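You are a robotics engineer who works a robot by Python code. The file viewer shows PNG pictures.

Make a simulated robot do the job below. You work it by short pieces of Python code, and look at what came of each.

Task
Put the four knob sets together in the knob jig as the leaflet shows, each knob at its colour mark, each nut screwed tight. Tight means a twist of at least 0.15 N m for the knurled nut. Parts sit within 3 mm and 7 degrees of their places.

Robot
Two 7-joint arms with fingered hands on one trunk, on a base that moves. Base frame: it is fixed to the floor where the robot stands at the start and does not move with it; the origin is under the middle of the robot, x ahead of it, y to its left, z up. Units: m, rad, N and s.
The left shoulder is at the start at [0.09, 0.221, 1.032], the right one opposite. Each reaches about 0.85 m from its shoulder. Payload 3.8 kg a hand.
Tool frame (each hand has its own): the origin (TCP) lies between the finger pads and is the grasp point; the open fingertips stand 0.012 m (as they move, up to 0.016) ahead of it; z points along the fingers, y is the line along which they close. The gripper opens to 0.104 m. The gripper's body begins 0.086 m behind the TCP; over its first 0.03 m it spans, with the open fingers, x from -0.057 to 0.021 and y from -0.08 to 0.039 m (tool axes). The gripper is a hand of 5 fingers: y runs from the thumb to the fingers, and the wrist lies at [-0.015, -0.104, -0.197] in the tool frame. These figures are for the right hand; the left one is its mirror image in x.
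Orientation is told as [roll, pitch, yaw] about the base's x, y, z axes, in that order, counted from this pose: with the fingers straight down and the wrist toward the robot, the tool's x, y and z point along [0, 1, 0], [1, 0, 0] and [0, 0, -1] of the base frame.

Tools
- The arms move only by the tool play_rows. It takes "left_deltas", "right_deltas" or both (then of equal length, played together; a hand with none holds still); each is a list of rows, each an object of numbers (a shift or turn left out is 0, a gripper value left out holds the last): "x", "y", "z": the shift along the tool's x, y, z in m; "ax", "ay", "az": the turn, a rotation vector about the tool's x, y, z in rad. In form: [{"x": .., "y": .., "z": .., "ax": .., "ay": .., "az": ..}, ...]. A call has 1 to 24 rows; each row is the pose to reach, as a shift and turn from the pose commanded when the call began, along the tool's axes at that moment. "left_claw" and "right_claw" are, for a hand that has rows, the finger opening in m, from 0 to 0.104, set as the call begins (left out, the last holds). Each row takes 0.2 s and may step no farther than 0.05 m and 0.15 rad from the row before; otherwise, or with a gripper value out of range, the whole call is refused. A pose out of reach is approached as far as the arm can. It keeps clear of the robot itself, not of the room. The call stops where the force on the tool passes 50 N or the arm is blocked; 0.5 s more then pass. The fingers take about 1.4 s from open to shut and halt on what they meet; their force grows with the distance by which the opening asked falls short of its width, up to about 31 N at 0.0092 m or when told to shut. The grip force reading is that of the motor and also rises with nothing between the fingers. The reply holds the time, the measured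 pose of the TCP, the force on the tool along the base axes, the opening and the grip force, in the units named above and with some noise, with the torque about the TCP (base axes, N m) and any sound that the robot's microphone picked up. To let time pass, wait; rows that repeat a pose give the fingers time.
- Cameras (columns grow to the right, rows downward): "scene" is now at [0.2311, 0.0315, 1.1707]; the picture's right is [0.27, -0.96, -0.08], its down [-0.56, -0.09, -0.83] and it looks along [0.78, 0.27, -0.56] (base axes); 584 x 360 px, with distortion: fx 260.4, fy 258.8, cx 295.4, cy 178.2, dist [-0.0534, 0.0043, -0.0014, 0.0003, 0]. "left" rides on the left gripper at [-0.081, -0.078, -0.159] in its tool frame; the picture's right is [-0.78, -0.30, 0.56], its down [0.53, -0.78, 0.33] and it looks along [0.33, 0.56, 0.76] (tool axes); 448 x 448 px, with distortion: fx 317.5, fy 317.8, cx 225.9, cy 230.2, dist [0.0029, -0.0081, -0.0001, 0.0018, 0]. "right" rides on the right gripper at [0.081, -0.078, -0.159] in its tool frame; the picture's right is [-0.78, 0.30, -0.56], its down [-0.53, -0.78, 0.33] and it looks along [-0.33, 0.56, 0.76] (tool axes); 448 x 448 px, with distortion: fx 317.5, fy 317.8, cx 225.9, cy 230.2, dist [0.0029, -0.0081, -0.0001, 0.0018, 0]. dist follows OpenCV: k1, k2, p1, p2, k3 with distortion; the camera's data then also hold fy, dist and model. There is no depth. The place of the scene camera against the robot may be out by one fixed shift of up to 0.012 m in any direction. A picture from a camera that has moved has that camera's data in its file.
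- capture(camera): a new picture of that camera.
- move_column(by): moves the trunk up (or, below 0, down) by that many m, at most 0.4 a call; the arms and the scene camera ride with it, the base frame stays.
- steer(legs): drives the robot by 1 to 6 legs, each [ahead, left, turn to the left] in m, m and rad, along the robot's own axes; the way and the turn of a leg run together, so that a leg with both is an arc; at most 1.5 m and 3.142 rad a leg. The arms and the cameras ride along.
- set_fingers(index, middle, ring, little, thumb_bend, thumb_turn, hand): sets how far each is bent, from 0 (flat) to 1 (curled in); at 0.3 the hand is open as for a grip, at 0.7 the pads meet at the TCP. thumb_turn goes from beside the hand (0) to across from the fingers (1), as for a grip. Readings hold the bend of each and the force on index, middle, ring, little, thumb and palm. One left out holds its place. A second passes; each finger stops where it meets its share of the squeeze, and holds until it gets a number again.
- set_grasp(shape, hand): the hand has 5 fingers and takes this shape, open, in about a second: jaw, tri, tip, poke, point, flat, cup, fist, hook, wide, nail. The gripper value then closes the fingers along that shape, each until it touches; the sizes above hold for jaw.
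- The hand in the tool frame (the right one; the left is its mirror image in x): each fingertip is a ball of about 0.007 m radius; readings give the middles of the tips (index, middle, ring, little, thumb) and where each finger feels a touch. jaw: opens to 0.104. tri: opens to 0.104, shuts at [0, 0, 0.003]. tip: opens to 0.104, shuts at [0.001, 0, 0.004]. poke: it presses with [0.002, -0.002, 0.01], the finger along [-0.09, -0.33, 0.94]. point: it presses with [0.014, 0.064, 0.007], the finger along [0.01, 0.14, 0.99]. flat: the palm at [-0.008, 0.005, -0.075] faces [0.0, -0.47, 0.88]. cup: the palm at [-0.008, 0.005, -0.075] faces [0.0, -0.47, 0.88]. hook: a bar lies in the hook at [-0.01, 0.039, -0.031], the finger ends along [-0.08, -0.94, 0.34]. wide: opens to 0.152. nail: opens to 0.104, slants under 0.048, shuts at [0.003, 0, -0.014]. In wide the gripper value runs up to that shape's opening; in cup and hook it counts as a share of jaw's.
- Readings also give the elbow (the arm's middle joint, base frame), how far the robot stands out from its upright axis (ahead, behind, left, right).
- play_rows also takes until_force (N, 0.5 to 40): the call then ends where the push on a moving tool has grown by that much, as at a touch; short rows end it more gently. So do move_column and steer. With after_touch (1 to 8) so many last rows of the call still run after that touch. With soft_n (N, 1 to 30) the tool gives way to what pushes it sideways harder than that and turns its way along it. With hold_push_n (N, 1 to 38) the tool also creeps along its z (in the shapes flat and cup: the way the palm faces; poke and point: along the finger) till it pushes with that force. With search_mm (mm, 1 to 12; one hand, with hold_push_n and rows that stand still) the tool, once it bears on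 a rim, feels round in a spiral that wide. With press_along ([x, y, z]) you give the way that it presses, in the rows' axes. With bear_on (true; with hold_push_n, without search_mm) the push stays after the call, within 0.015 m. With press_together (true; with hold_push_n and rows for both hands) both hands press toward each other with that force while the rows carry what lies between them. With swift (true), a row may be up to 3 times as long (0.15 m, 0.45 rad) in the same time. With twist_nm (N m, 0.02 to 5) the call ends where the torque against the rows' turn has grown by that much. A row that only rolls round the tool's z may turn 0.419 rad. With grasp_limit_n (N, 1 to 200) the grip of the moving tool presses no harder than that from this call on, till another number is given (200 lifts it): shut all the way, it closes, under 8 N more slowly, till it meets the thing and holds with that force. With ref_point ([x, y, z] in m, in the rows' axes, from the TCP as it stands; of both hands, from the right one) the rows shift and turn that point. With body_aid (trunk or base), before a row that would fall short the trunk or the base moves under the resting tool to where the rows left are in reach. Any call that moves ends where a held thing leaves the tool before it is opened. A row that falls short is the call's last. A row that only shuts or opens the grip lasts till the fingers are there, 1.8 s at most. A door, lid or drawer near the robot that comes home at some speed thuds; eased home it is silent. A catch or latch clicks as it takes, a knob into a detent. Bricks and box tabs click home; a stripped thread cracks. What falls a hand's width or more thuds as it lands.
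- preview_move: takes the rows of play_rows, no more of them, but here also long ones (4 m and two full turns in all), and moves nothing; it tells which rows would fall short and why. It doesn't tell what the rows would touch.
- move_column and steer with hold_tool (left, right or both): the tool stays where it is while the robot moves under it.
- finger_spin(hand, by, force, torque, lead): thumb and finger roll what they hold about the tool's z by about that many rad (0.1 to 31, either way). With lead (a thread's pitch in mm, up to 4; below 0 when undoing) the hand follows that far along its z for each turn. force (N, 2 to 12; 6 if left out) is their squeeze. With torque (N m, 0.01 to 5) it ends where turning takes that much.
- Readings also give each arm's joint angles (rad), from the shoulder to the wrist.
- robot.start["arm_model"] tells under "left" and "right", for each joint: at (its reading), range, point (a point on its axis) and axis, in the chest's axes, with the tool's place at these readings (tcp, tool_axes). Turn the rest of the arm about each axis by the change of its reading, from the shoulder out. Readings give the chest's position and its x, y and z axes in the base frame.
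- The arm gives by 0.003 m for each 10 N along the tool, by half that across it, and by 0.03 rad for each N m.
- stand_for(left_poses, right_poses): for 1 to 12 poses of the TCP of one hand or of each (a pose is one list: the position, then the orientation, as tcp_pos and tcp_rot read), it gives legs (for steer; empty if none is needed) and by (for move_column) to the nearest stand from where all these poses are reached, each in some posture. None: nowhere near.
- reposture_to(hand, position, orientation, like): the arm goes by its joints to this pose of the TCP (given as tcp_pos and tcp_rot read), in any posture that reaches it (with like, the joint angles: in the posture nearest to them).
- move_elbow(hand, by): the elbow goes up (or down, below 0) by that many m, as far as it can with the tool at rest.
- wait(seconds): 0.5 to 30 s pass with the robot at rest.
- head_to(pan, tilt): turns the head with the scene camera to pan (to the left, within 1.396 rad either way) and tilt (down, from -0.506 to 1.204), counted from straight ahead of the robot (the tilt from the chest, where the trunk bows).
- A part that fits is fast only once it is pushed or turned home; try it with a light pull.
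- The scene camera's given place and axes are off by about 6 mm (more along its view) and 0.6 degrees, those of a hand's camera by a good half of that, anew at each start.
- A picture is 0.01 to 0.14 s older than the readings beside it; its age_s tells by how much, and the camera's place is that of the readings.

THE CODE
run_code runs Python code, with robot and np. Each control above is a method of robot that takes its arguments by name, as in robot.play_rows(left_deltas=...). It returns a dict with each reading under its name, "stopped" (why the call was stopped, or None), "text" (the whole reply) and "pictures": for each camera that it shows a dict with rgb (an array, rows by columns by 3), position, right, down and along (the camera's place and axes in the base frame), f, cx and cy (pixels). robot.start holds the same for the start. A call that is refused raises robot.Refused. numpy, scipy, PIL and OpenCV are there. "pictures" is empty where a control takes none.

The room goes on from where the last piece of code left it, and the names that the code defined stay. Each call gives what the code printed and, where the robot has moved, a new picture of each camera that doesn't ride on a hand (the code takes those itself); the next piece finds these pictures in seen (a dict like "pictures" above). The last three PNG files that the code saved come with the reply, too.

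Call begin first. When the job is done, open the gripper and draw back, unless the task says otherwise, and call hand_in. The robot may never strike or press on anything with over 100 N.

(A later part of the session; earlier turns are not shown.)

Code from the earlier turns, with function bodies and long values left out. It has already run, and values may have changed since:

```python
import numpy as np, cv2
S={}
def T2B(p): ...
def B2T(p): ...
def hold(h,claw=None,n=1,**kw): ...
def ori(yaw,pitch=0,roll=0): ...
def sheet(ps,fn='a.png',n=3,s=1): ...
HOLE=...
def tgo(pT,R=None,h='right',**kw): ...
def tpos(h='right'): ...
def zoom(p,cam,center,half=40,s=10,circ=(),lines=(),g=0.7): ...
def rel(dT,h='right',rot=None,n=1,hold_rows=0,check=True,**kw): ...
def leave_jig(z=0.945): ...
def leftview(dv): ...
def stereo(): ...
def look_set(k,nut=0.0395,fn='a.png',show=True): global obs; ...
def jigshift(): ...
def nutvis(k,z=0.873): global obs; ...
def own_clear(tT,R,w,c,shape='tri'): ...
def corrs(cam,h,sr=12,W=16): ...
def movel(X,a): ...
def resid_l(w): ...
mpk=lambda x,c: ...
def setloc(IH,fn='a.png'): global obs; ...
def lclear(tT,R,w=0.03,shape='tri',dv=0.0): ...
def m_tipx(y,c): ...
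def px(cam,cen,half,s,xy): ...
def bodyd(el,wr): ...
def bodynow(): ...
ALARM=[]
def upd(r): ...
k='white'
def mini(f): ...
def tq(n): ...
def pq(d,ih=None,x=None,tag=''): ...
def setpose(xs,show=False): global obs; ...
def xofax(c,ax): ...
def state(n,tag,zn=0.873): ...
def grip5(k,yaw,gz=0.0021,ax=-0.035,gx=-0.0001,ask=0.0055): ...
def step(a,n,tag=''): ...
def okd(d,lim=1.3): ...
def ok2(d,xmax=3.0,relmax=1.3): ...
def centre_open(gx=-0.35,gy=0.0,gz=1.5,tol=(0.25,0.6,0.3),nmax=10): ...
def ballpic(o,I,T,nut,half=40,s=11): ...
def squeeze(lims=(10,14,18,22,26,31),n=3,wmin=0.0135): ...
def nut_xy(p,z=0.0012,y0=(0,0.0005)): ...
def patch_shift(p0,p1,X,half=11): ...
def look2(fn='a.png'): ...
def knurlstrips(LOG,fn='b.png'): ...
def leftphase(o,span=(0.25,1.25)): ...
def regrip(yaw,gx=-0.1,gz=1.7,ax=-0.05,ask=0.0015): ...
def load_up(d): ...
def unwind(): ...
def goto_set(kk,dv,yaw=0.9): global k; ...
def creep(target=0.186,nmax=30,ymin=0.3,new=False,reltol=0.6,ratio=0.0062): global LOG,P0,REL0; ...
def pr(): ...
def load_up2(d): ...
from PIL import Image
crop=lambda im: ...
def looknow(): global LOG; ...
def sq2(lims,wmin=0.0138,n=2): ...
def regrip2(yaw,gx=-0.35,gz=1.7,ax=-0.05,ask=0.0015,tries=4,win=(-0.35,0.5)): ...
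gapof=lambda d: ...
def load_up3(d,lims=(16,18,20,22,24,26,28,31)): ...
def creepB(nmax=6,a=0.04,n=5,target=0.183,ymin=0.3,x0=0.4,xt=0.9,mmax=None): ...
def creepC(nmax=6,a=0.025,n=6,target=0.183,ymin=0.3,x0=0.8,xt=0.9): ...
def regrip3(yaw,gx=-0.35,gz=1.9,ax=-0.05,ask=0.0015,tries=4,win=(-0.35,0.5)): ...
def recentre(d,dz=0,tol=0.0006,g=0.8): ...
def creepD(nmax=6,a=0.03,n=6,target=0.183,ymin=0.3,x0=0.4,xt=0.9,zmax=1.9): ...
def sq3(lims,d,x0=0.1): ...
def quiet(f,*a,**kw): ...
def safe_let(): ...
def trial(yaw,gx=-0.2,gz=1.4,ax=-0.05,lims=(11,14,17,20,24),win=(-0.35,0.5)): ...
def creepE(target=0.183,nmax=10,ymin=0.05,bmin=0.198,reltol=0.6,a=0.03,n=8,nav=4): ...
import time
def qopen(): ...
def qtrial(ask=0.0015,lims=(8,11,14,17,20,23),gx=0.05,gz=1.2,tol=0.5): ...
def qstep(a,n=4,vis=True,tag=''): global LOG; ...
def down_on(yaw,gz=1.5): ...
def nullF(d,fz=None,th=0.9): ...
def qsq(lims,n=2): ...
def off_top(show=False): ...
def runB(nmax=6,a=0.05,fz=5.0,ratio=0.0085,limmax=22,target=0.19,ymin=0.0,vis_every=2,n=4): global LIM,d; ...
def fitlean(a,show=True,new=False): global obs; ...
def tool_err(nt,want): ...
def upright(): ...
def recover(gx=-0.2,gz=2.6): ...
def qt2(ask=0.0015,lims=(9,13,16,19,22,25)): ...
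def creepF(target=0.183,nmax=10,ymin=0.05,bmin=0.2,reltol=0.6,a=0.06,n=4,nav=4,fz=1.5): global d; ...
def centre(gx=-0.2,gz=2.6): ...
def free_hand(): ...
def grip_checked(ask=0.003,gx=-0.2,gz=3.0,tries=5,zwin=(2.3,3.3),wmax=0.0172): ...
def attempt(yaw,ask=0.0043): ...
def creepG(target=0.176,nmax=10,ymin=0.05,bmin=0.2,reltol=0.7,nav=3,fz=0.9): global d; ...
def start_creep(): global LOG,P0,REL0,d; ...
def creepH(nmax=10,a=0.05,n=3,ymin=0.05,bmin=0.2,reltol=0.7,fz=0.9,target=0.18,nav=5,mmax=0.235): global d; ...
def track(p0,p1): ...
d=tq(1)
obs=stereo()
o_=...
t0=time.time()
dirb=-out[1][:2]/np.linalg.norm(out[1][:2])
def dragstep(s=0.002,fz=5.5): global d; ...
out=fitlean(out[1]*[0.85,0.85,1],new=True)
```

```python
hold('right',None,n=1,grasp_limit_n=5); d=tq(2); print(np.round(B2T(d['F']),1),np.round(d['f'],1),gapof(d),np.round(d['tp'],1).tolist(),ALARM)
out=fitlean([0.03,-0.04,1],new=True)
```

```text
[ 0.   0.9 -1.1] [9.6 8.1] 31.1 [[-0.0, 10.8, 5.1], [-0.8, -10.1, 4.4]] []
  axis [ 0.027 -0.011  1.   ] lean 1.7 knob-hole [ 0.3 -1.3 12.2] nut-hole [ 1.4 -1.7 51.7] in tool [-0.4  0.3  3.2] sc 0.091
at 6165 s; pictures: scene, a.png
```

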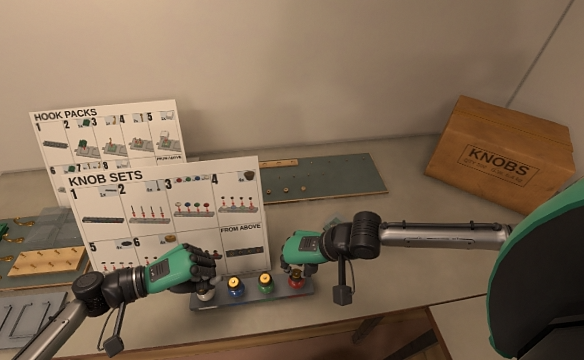

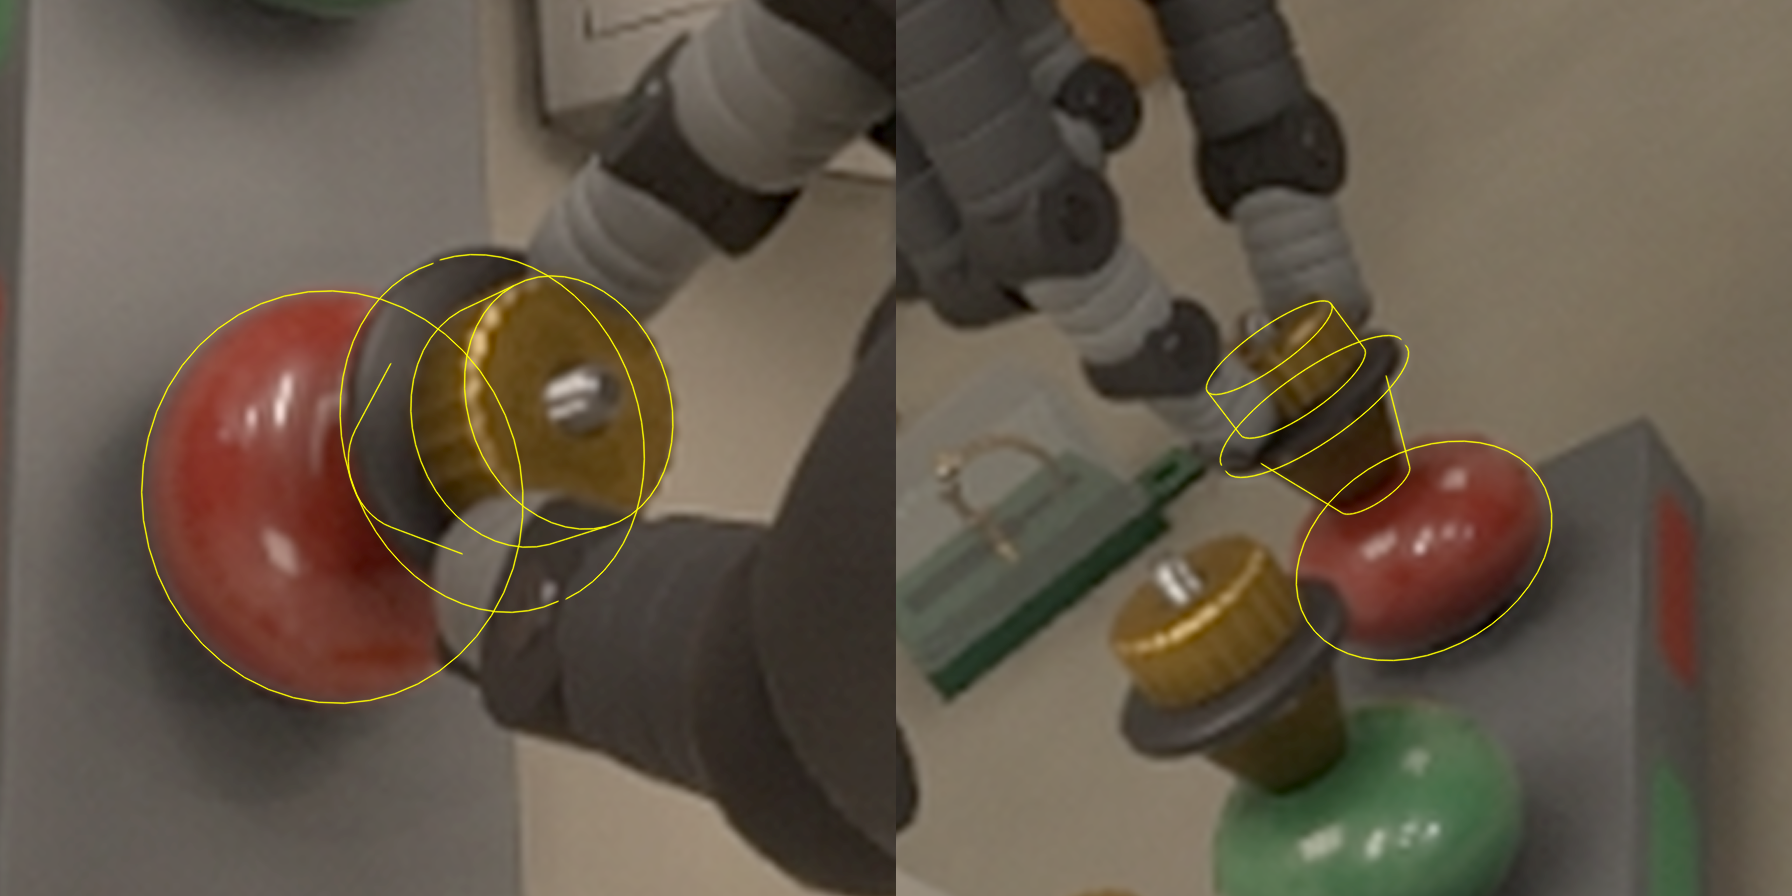

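```python
t0=time.time()
x,ih,sc=nutvis(k,0.874); print('nut off',np.round((x[:2]-HOLE[k][:2])*1000,1),round(x[2],4),np.round(ih*1000,1),sc)
off=x[:2]-HOLE[k][:2]; rel([-off[0]*0.9,-off[1]*0.9,0],n=2)
for i in range(6):
    d=tq(1); print(np.round(tpos(),4),np.round(B2T(d['F']),1),np.round(d['f'],1),gapof(d))
    if d['F'][2]>1.0: break
    rel([0,0,-0.0007],n=1)
x,ih,sc=nutvis(k,0.873); print('nut off',np.round((x[:2]-HOLE[k][:2])*1000,1),round(x[2],4),np.round(ih*1000,1),sc)
out=fitlean([0.0,0.0,1]); print(time.time()-t0)
```

```text
nut off [ 0.5 -1.5] 0.8739 [0.5 0.2 2. ] 0.09978671392273408
[ 0.7286 -0.3069  0.8754] [-0.5  0.5 -1. ] [8.6 8.3] 31.1
[ 0.7286 -0.3067  0.8752] [0.2 0.3 0. ] [9.1 8.9] 30.2
[ 0.7285 -0.3066  0.875 ] [-0.4  0.   0.5] [8.6 8.5] 30.2
[ 0.7277 -0.3061  0.8757] [-0.1  0.2  2.7] [9.2 9. ] 30.2
nut off [ 0.1 -0.2] 0.8733 [ 0.5 -0.   1.8] 0.1005444332533079
  axis [0.008 0.03  1.   ] lean 1.8 knob-hole [ 0.2 -1.2 12.5] nut-hole [ 0.5 -0.  51.9] in tool [0.2 0.3 2.2] sc 0.090
38.62507200241089
at 6170 s; pictures: scene, a.png
```

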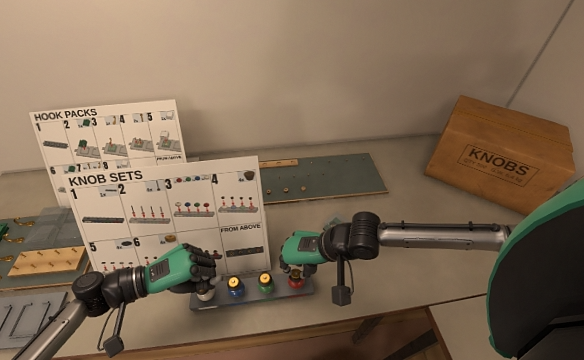

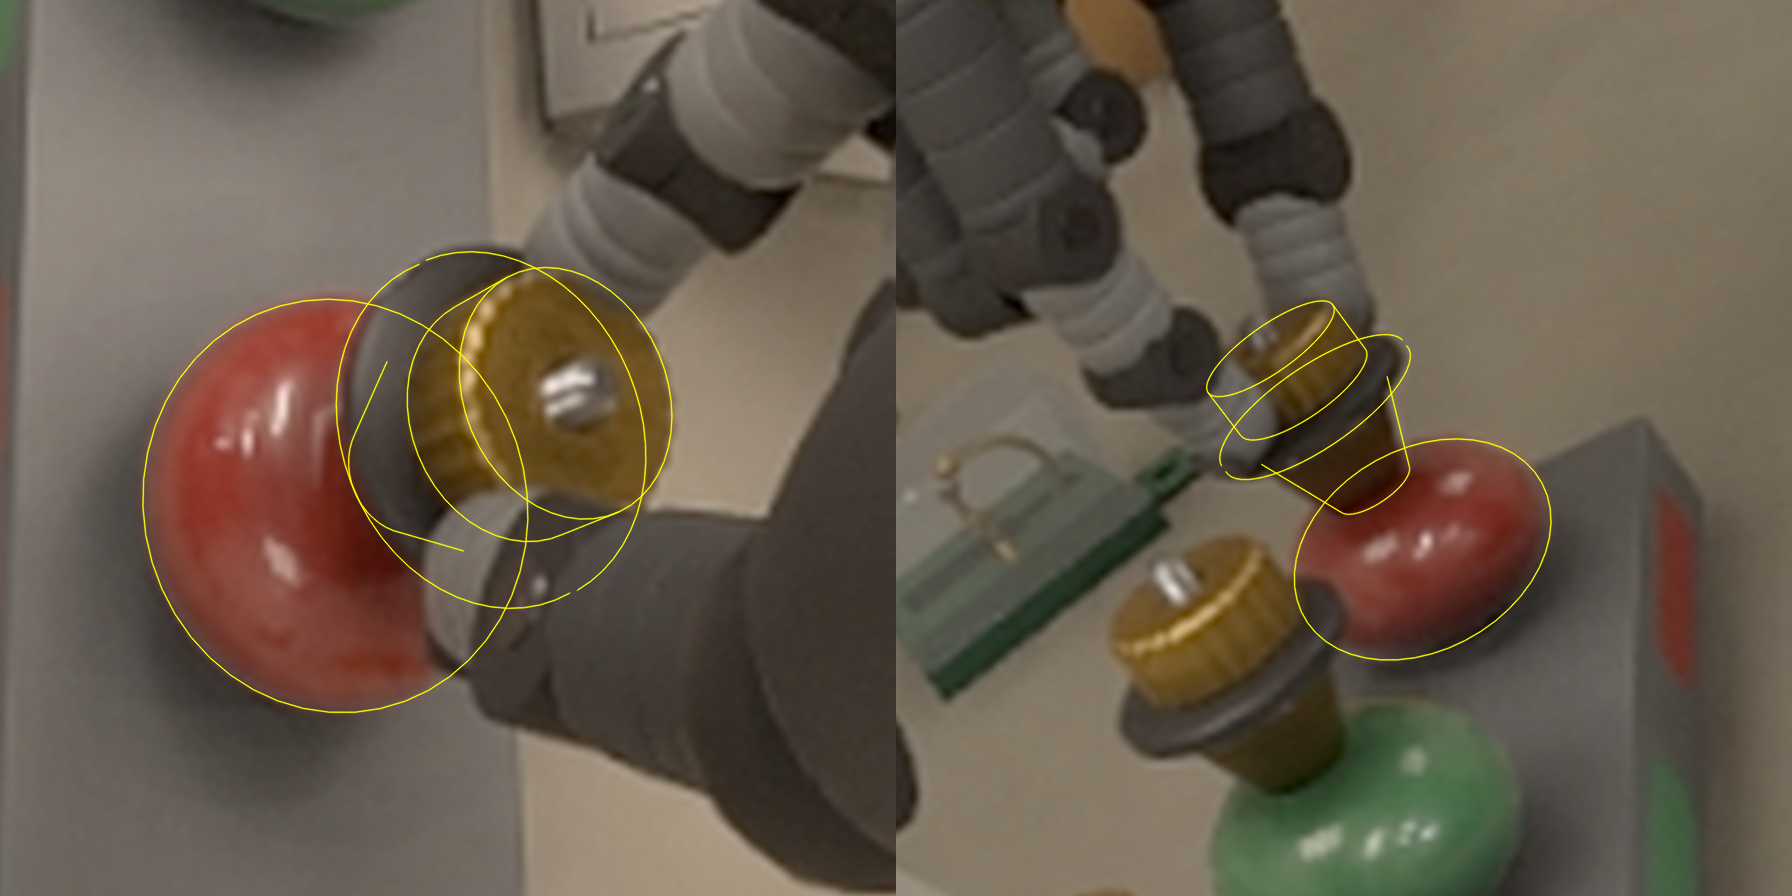

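```python
t0=time.time()
rel([0,0,0.0006],n=1); hold('right',0.030,n=2,grasp_limit_n=200); d=tq(1); print(np.round(d['F'],1),np.round(d['f'],1),gapof(d))
print(upright())
rel([0,0,0.03],n=6)
out=setpose(np.r_[HOLE[k][:2],0.834,0,0],True); print(ALARM, time.time()-t0)
```

```text
[-0.2 -0.   0.1] [0. 0.] 46.4
[ 1.3546 -0.1534  1.091 ]
  axis [-0.022  0.015  1.   ] lean 1.5 nut-hole [-0.2  0.1 52.3] in tool [ 1.3 -1.4 31.5] sc 0.107
[] 29.108774423599243
at 6175 s; pictures: scene, a.png
```

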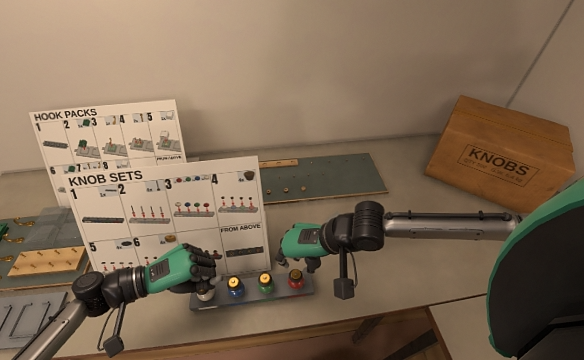

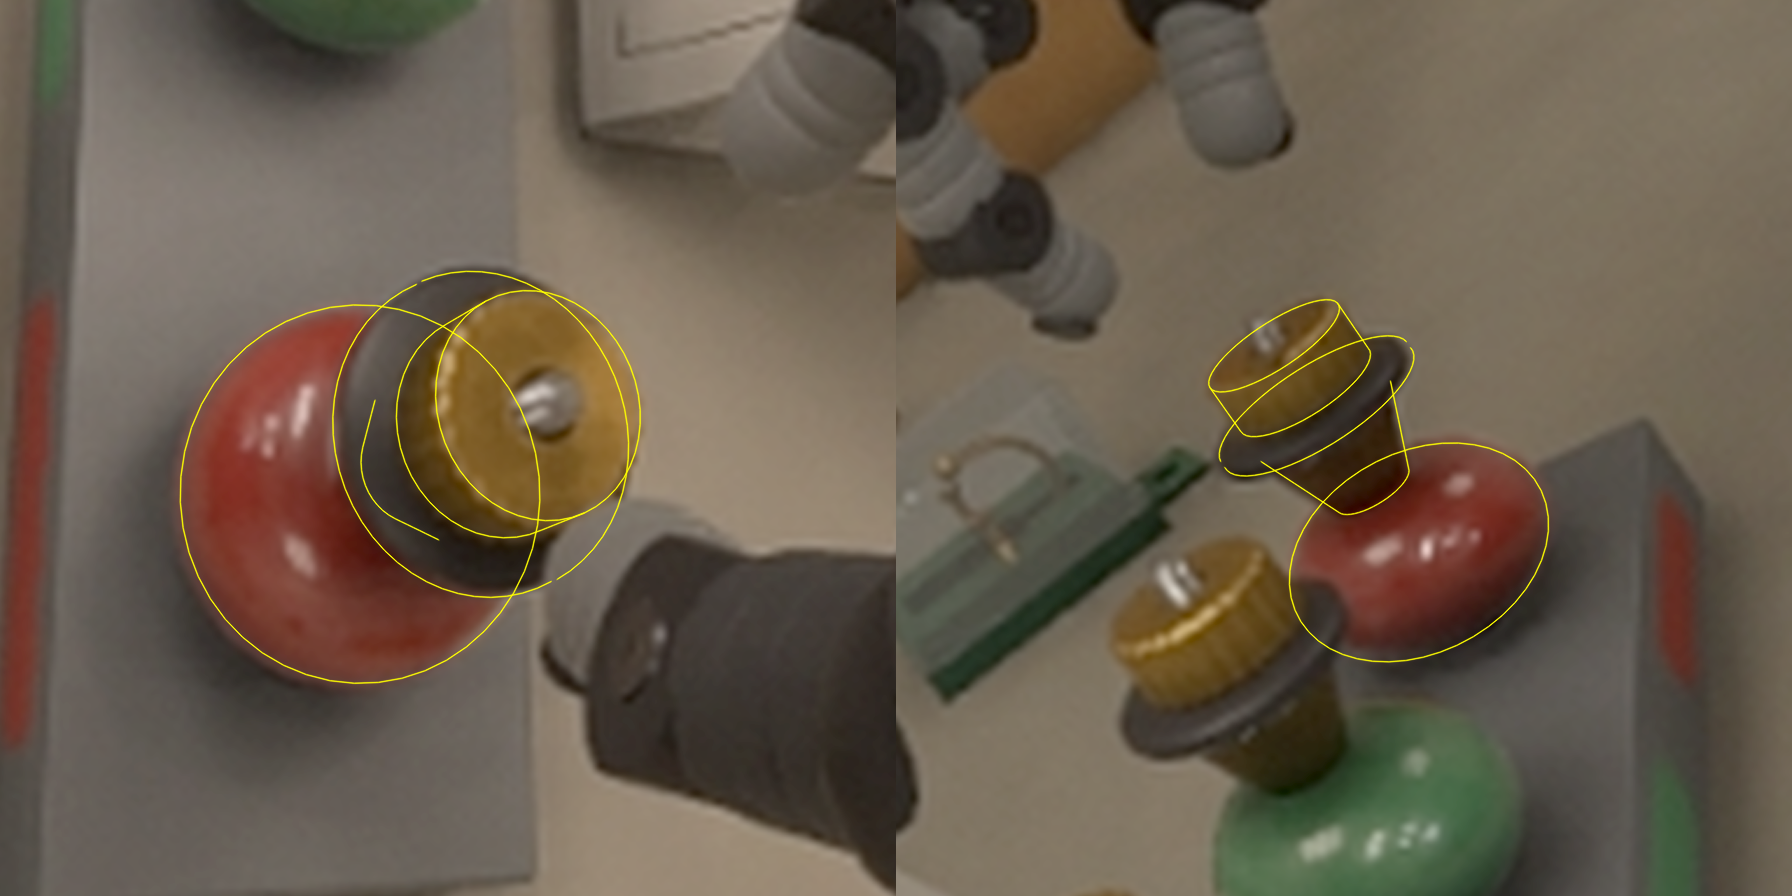

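```python
t0=time.time()
rel([0,0,0.925-tpos()[2]],n=4); tgo([*HOLE['red'][:2],0.925],ori(0.9))
print('jig shift',jigshift()[0])
ims=[]
for kk,dv in (('red',-0.14),('green',-0.055),('blue',0),('white',0.015)):
    k=kk; leftview(dv); tgo([HOLE[k][0]+0.008,HOLE[k][1]-0.02,0.925],ori(0.9))
    look_set(k,fn='s_%s.png'%k); ims.append(Image.open('s_%s.png'%k).resize((880,440)))
W=Image.new('RGB',(1760,880))
for i,im in enumerate(ims): W.paste(im,((i%2)*880,(i//2)*440))
import os
for kk in ('red','green','blue','white'): os.remove('s_%s.png'%kk)
W.save('a.png'); print(ALARM,bodynow(),time.time()-t0)
```

```text
jig shift [ 0.2  0.3 -0.6]
red knob-hole mm [ 0.8 -0.8 12.8] tilt [-0.026 -0.03 ] sc 0.125 nut [ 0.727  -0.3055  0.8727] [-0.2 -0.1] 0.148
green knob-hole mm [ 0.2  0.3 12.5] tilt [ 0.003 -0.002] sc 0.118 nut [ 0.7275 -0.2357  0.8726] [ 0.4 -0.4] 0.146
blue knob-hole mm [ 1.1 -0.3 12.9] tilt [-0.005 -0.028] sc 0.118 nut [ 0.7272 -0.1654  0.8729] [ 0.4 -0.2] 0.149
white knob-hole mm [ 1.4  0.2 12.6] tilt [-0.004 -0.028] sc 0.145 nut [ 0.7272 -0.0953  0.8729] [ 0.4 -0. ] 0.149
[] 0.27738538324820444 50.78509068489075
at 6186 s; pictures: scene, a.png
```

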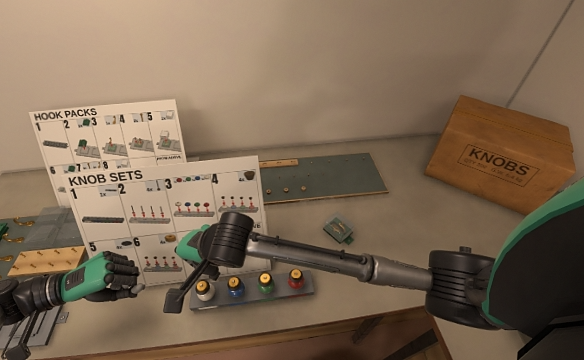

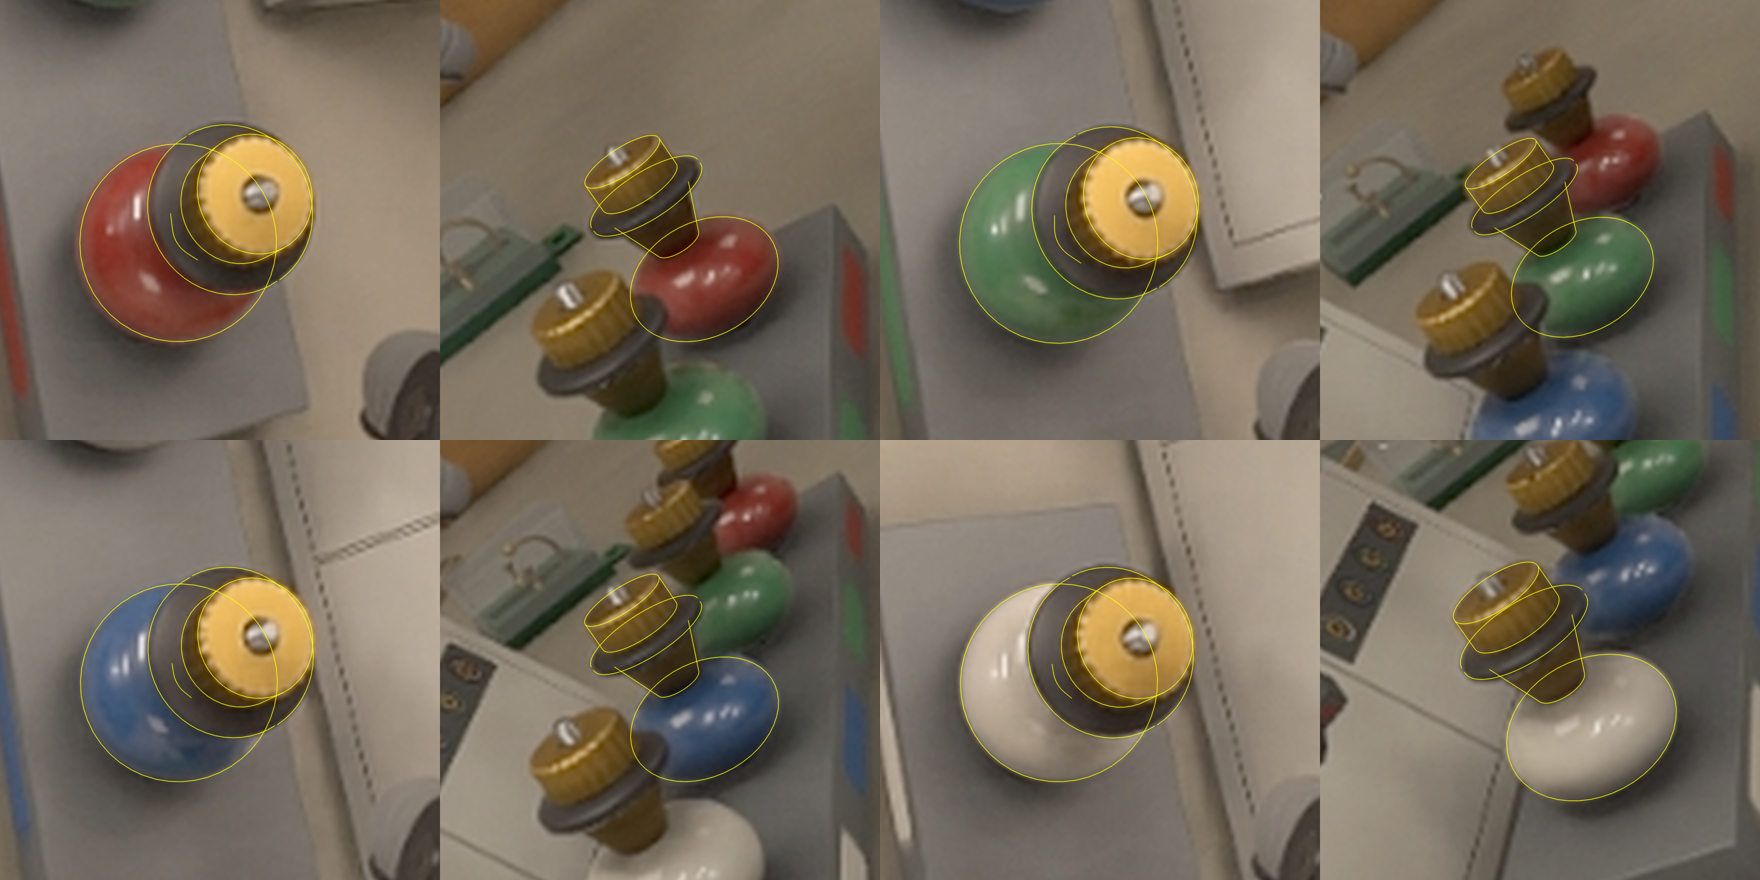

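```python
leave_jig(); rel([-0.02,-0.05,0.05],n=4)
hold('right',0.06,n=4,grasp_limit_n=200)
rel([-0.03,0.06,0.07],h='left',n=5)
upd(robot.set_grasp(shape='jaw',hand='left')); upd(robot.wait(seconds=2))
print(tpos(),tpos('left'),S['right_force'],S['left_force'],S['right_width'],S['left_width'],ALARM,bodynow())
im=robot.capture(camera='scene')['pictures']['scene']['rgb'].astype(np.uint8)
Image.fromarray(im[140:330,50:370]).resize((1600,950),Image.LANCZOS).save('a.png')
```

```text
[ 0.7299 -0.4197  1.001 ] [0.7022 0.0759 0.9749] [-0.9, -0.8, -1.1] [0.4, -0.2, 0.0] 0.0585 0.1018 [] 0.3988415610272319
at 6197 s; pictures: scene, a.png
```

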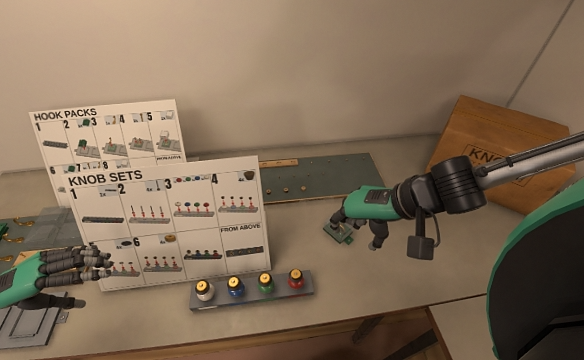

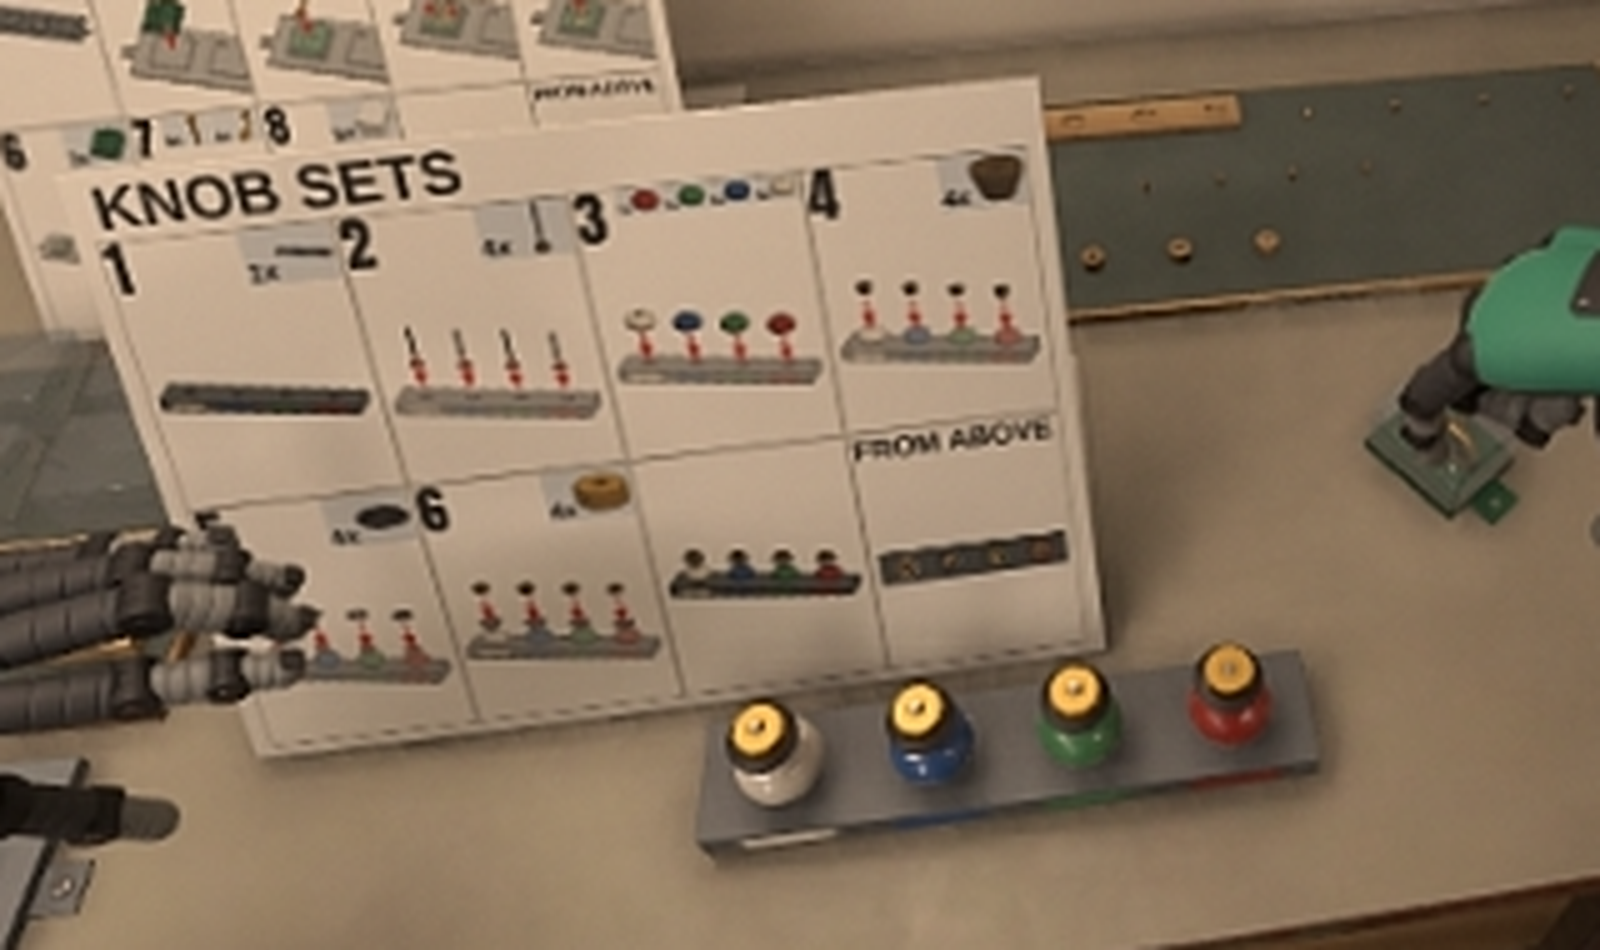

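Request:
hand_in()

```text
Handed in.
```

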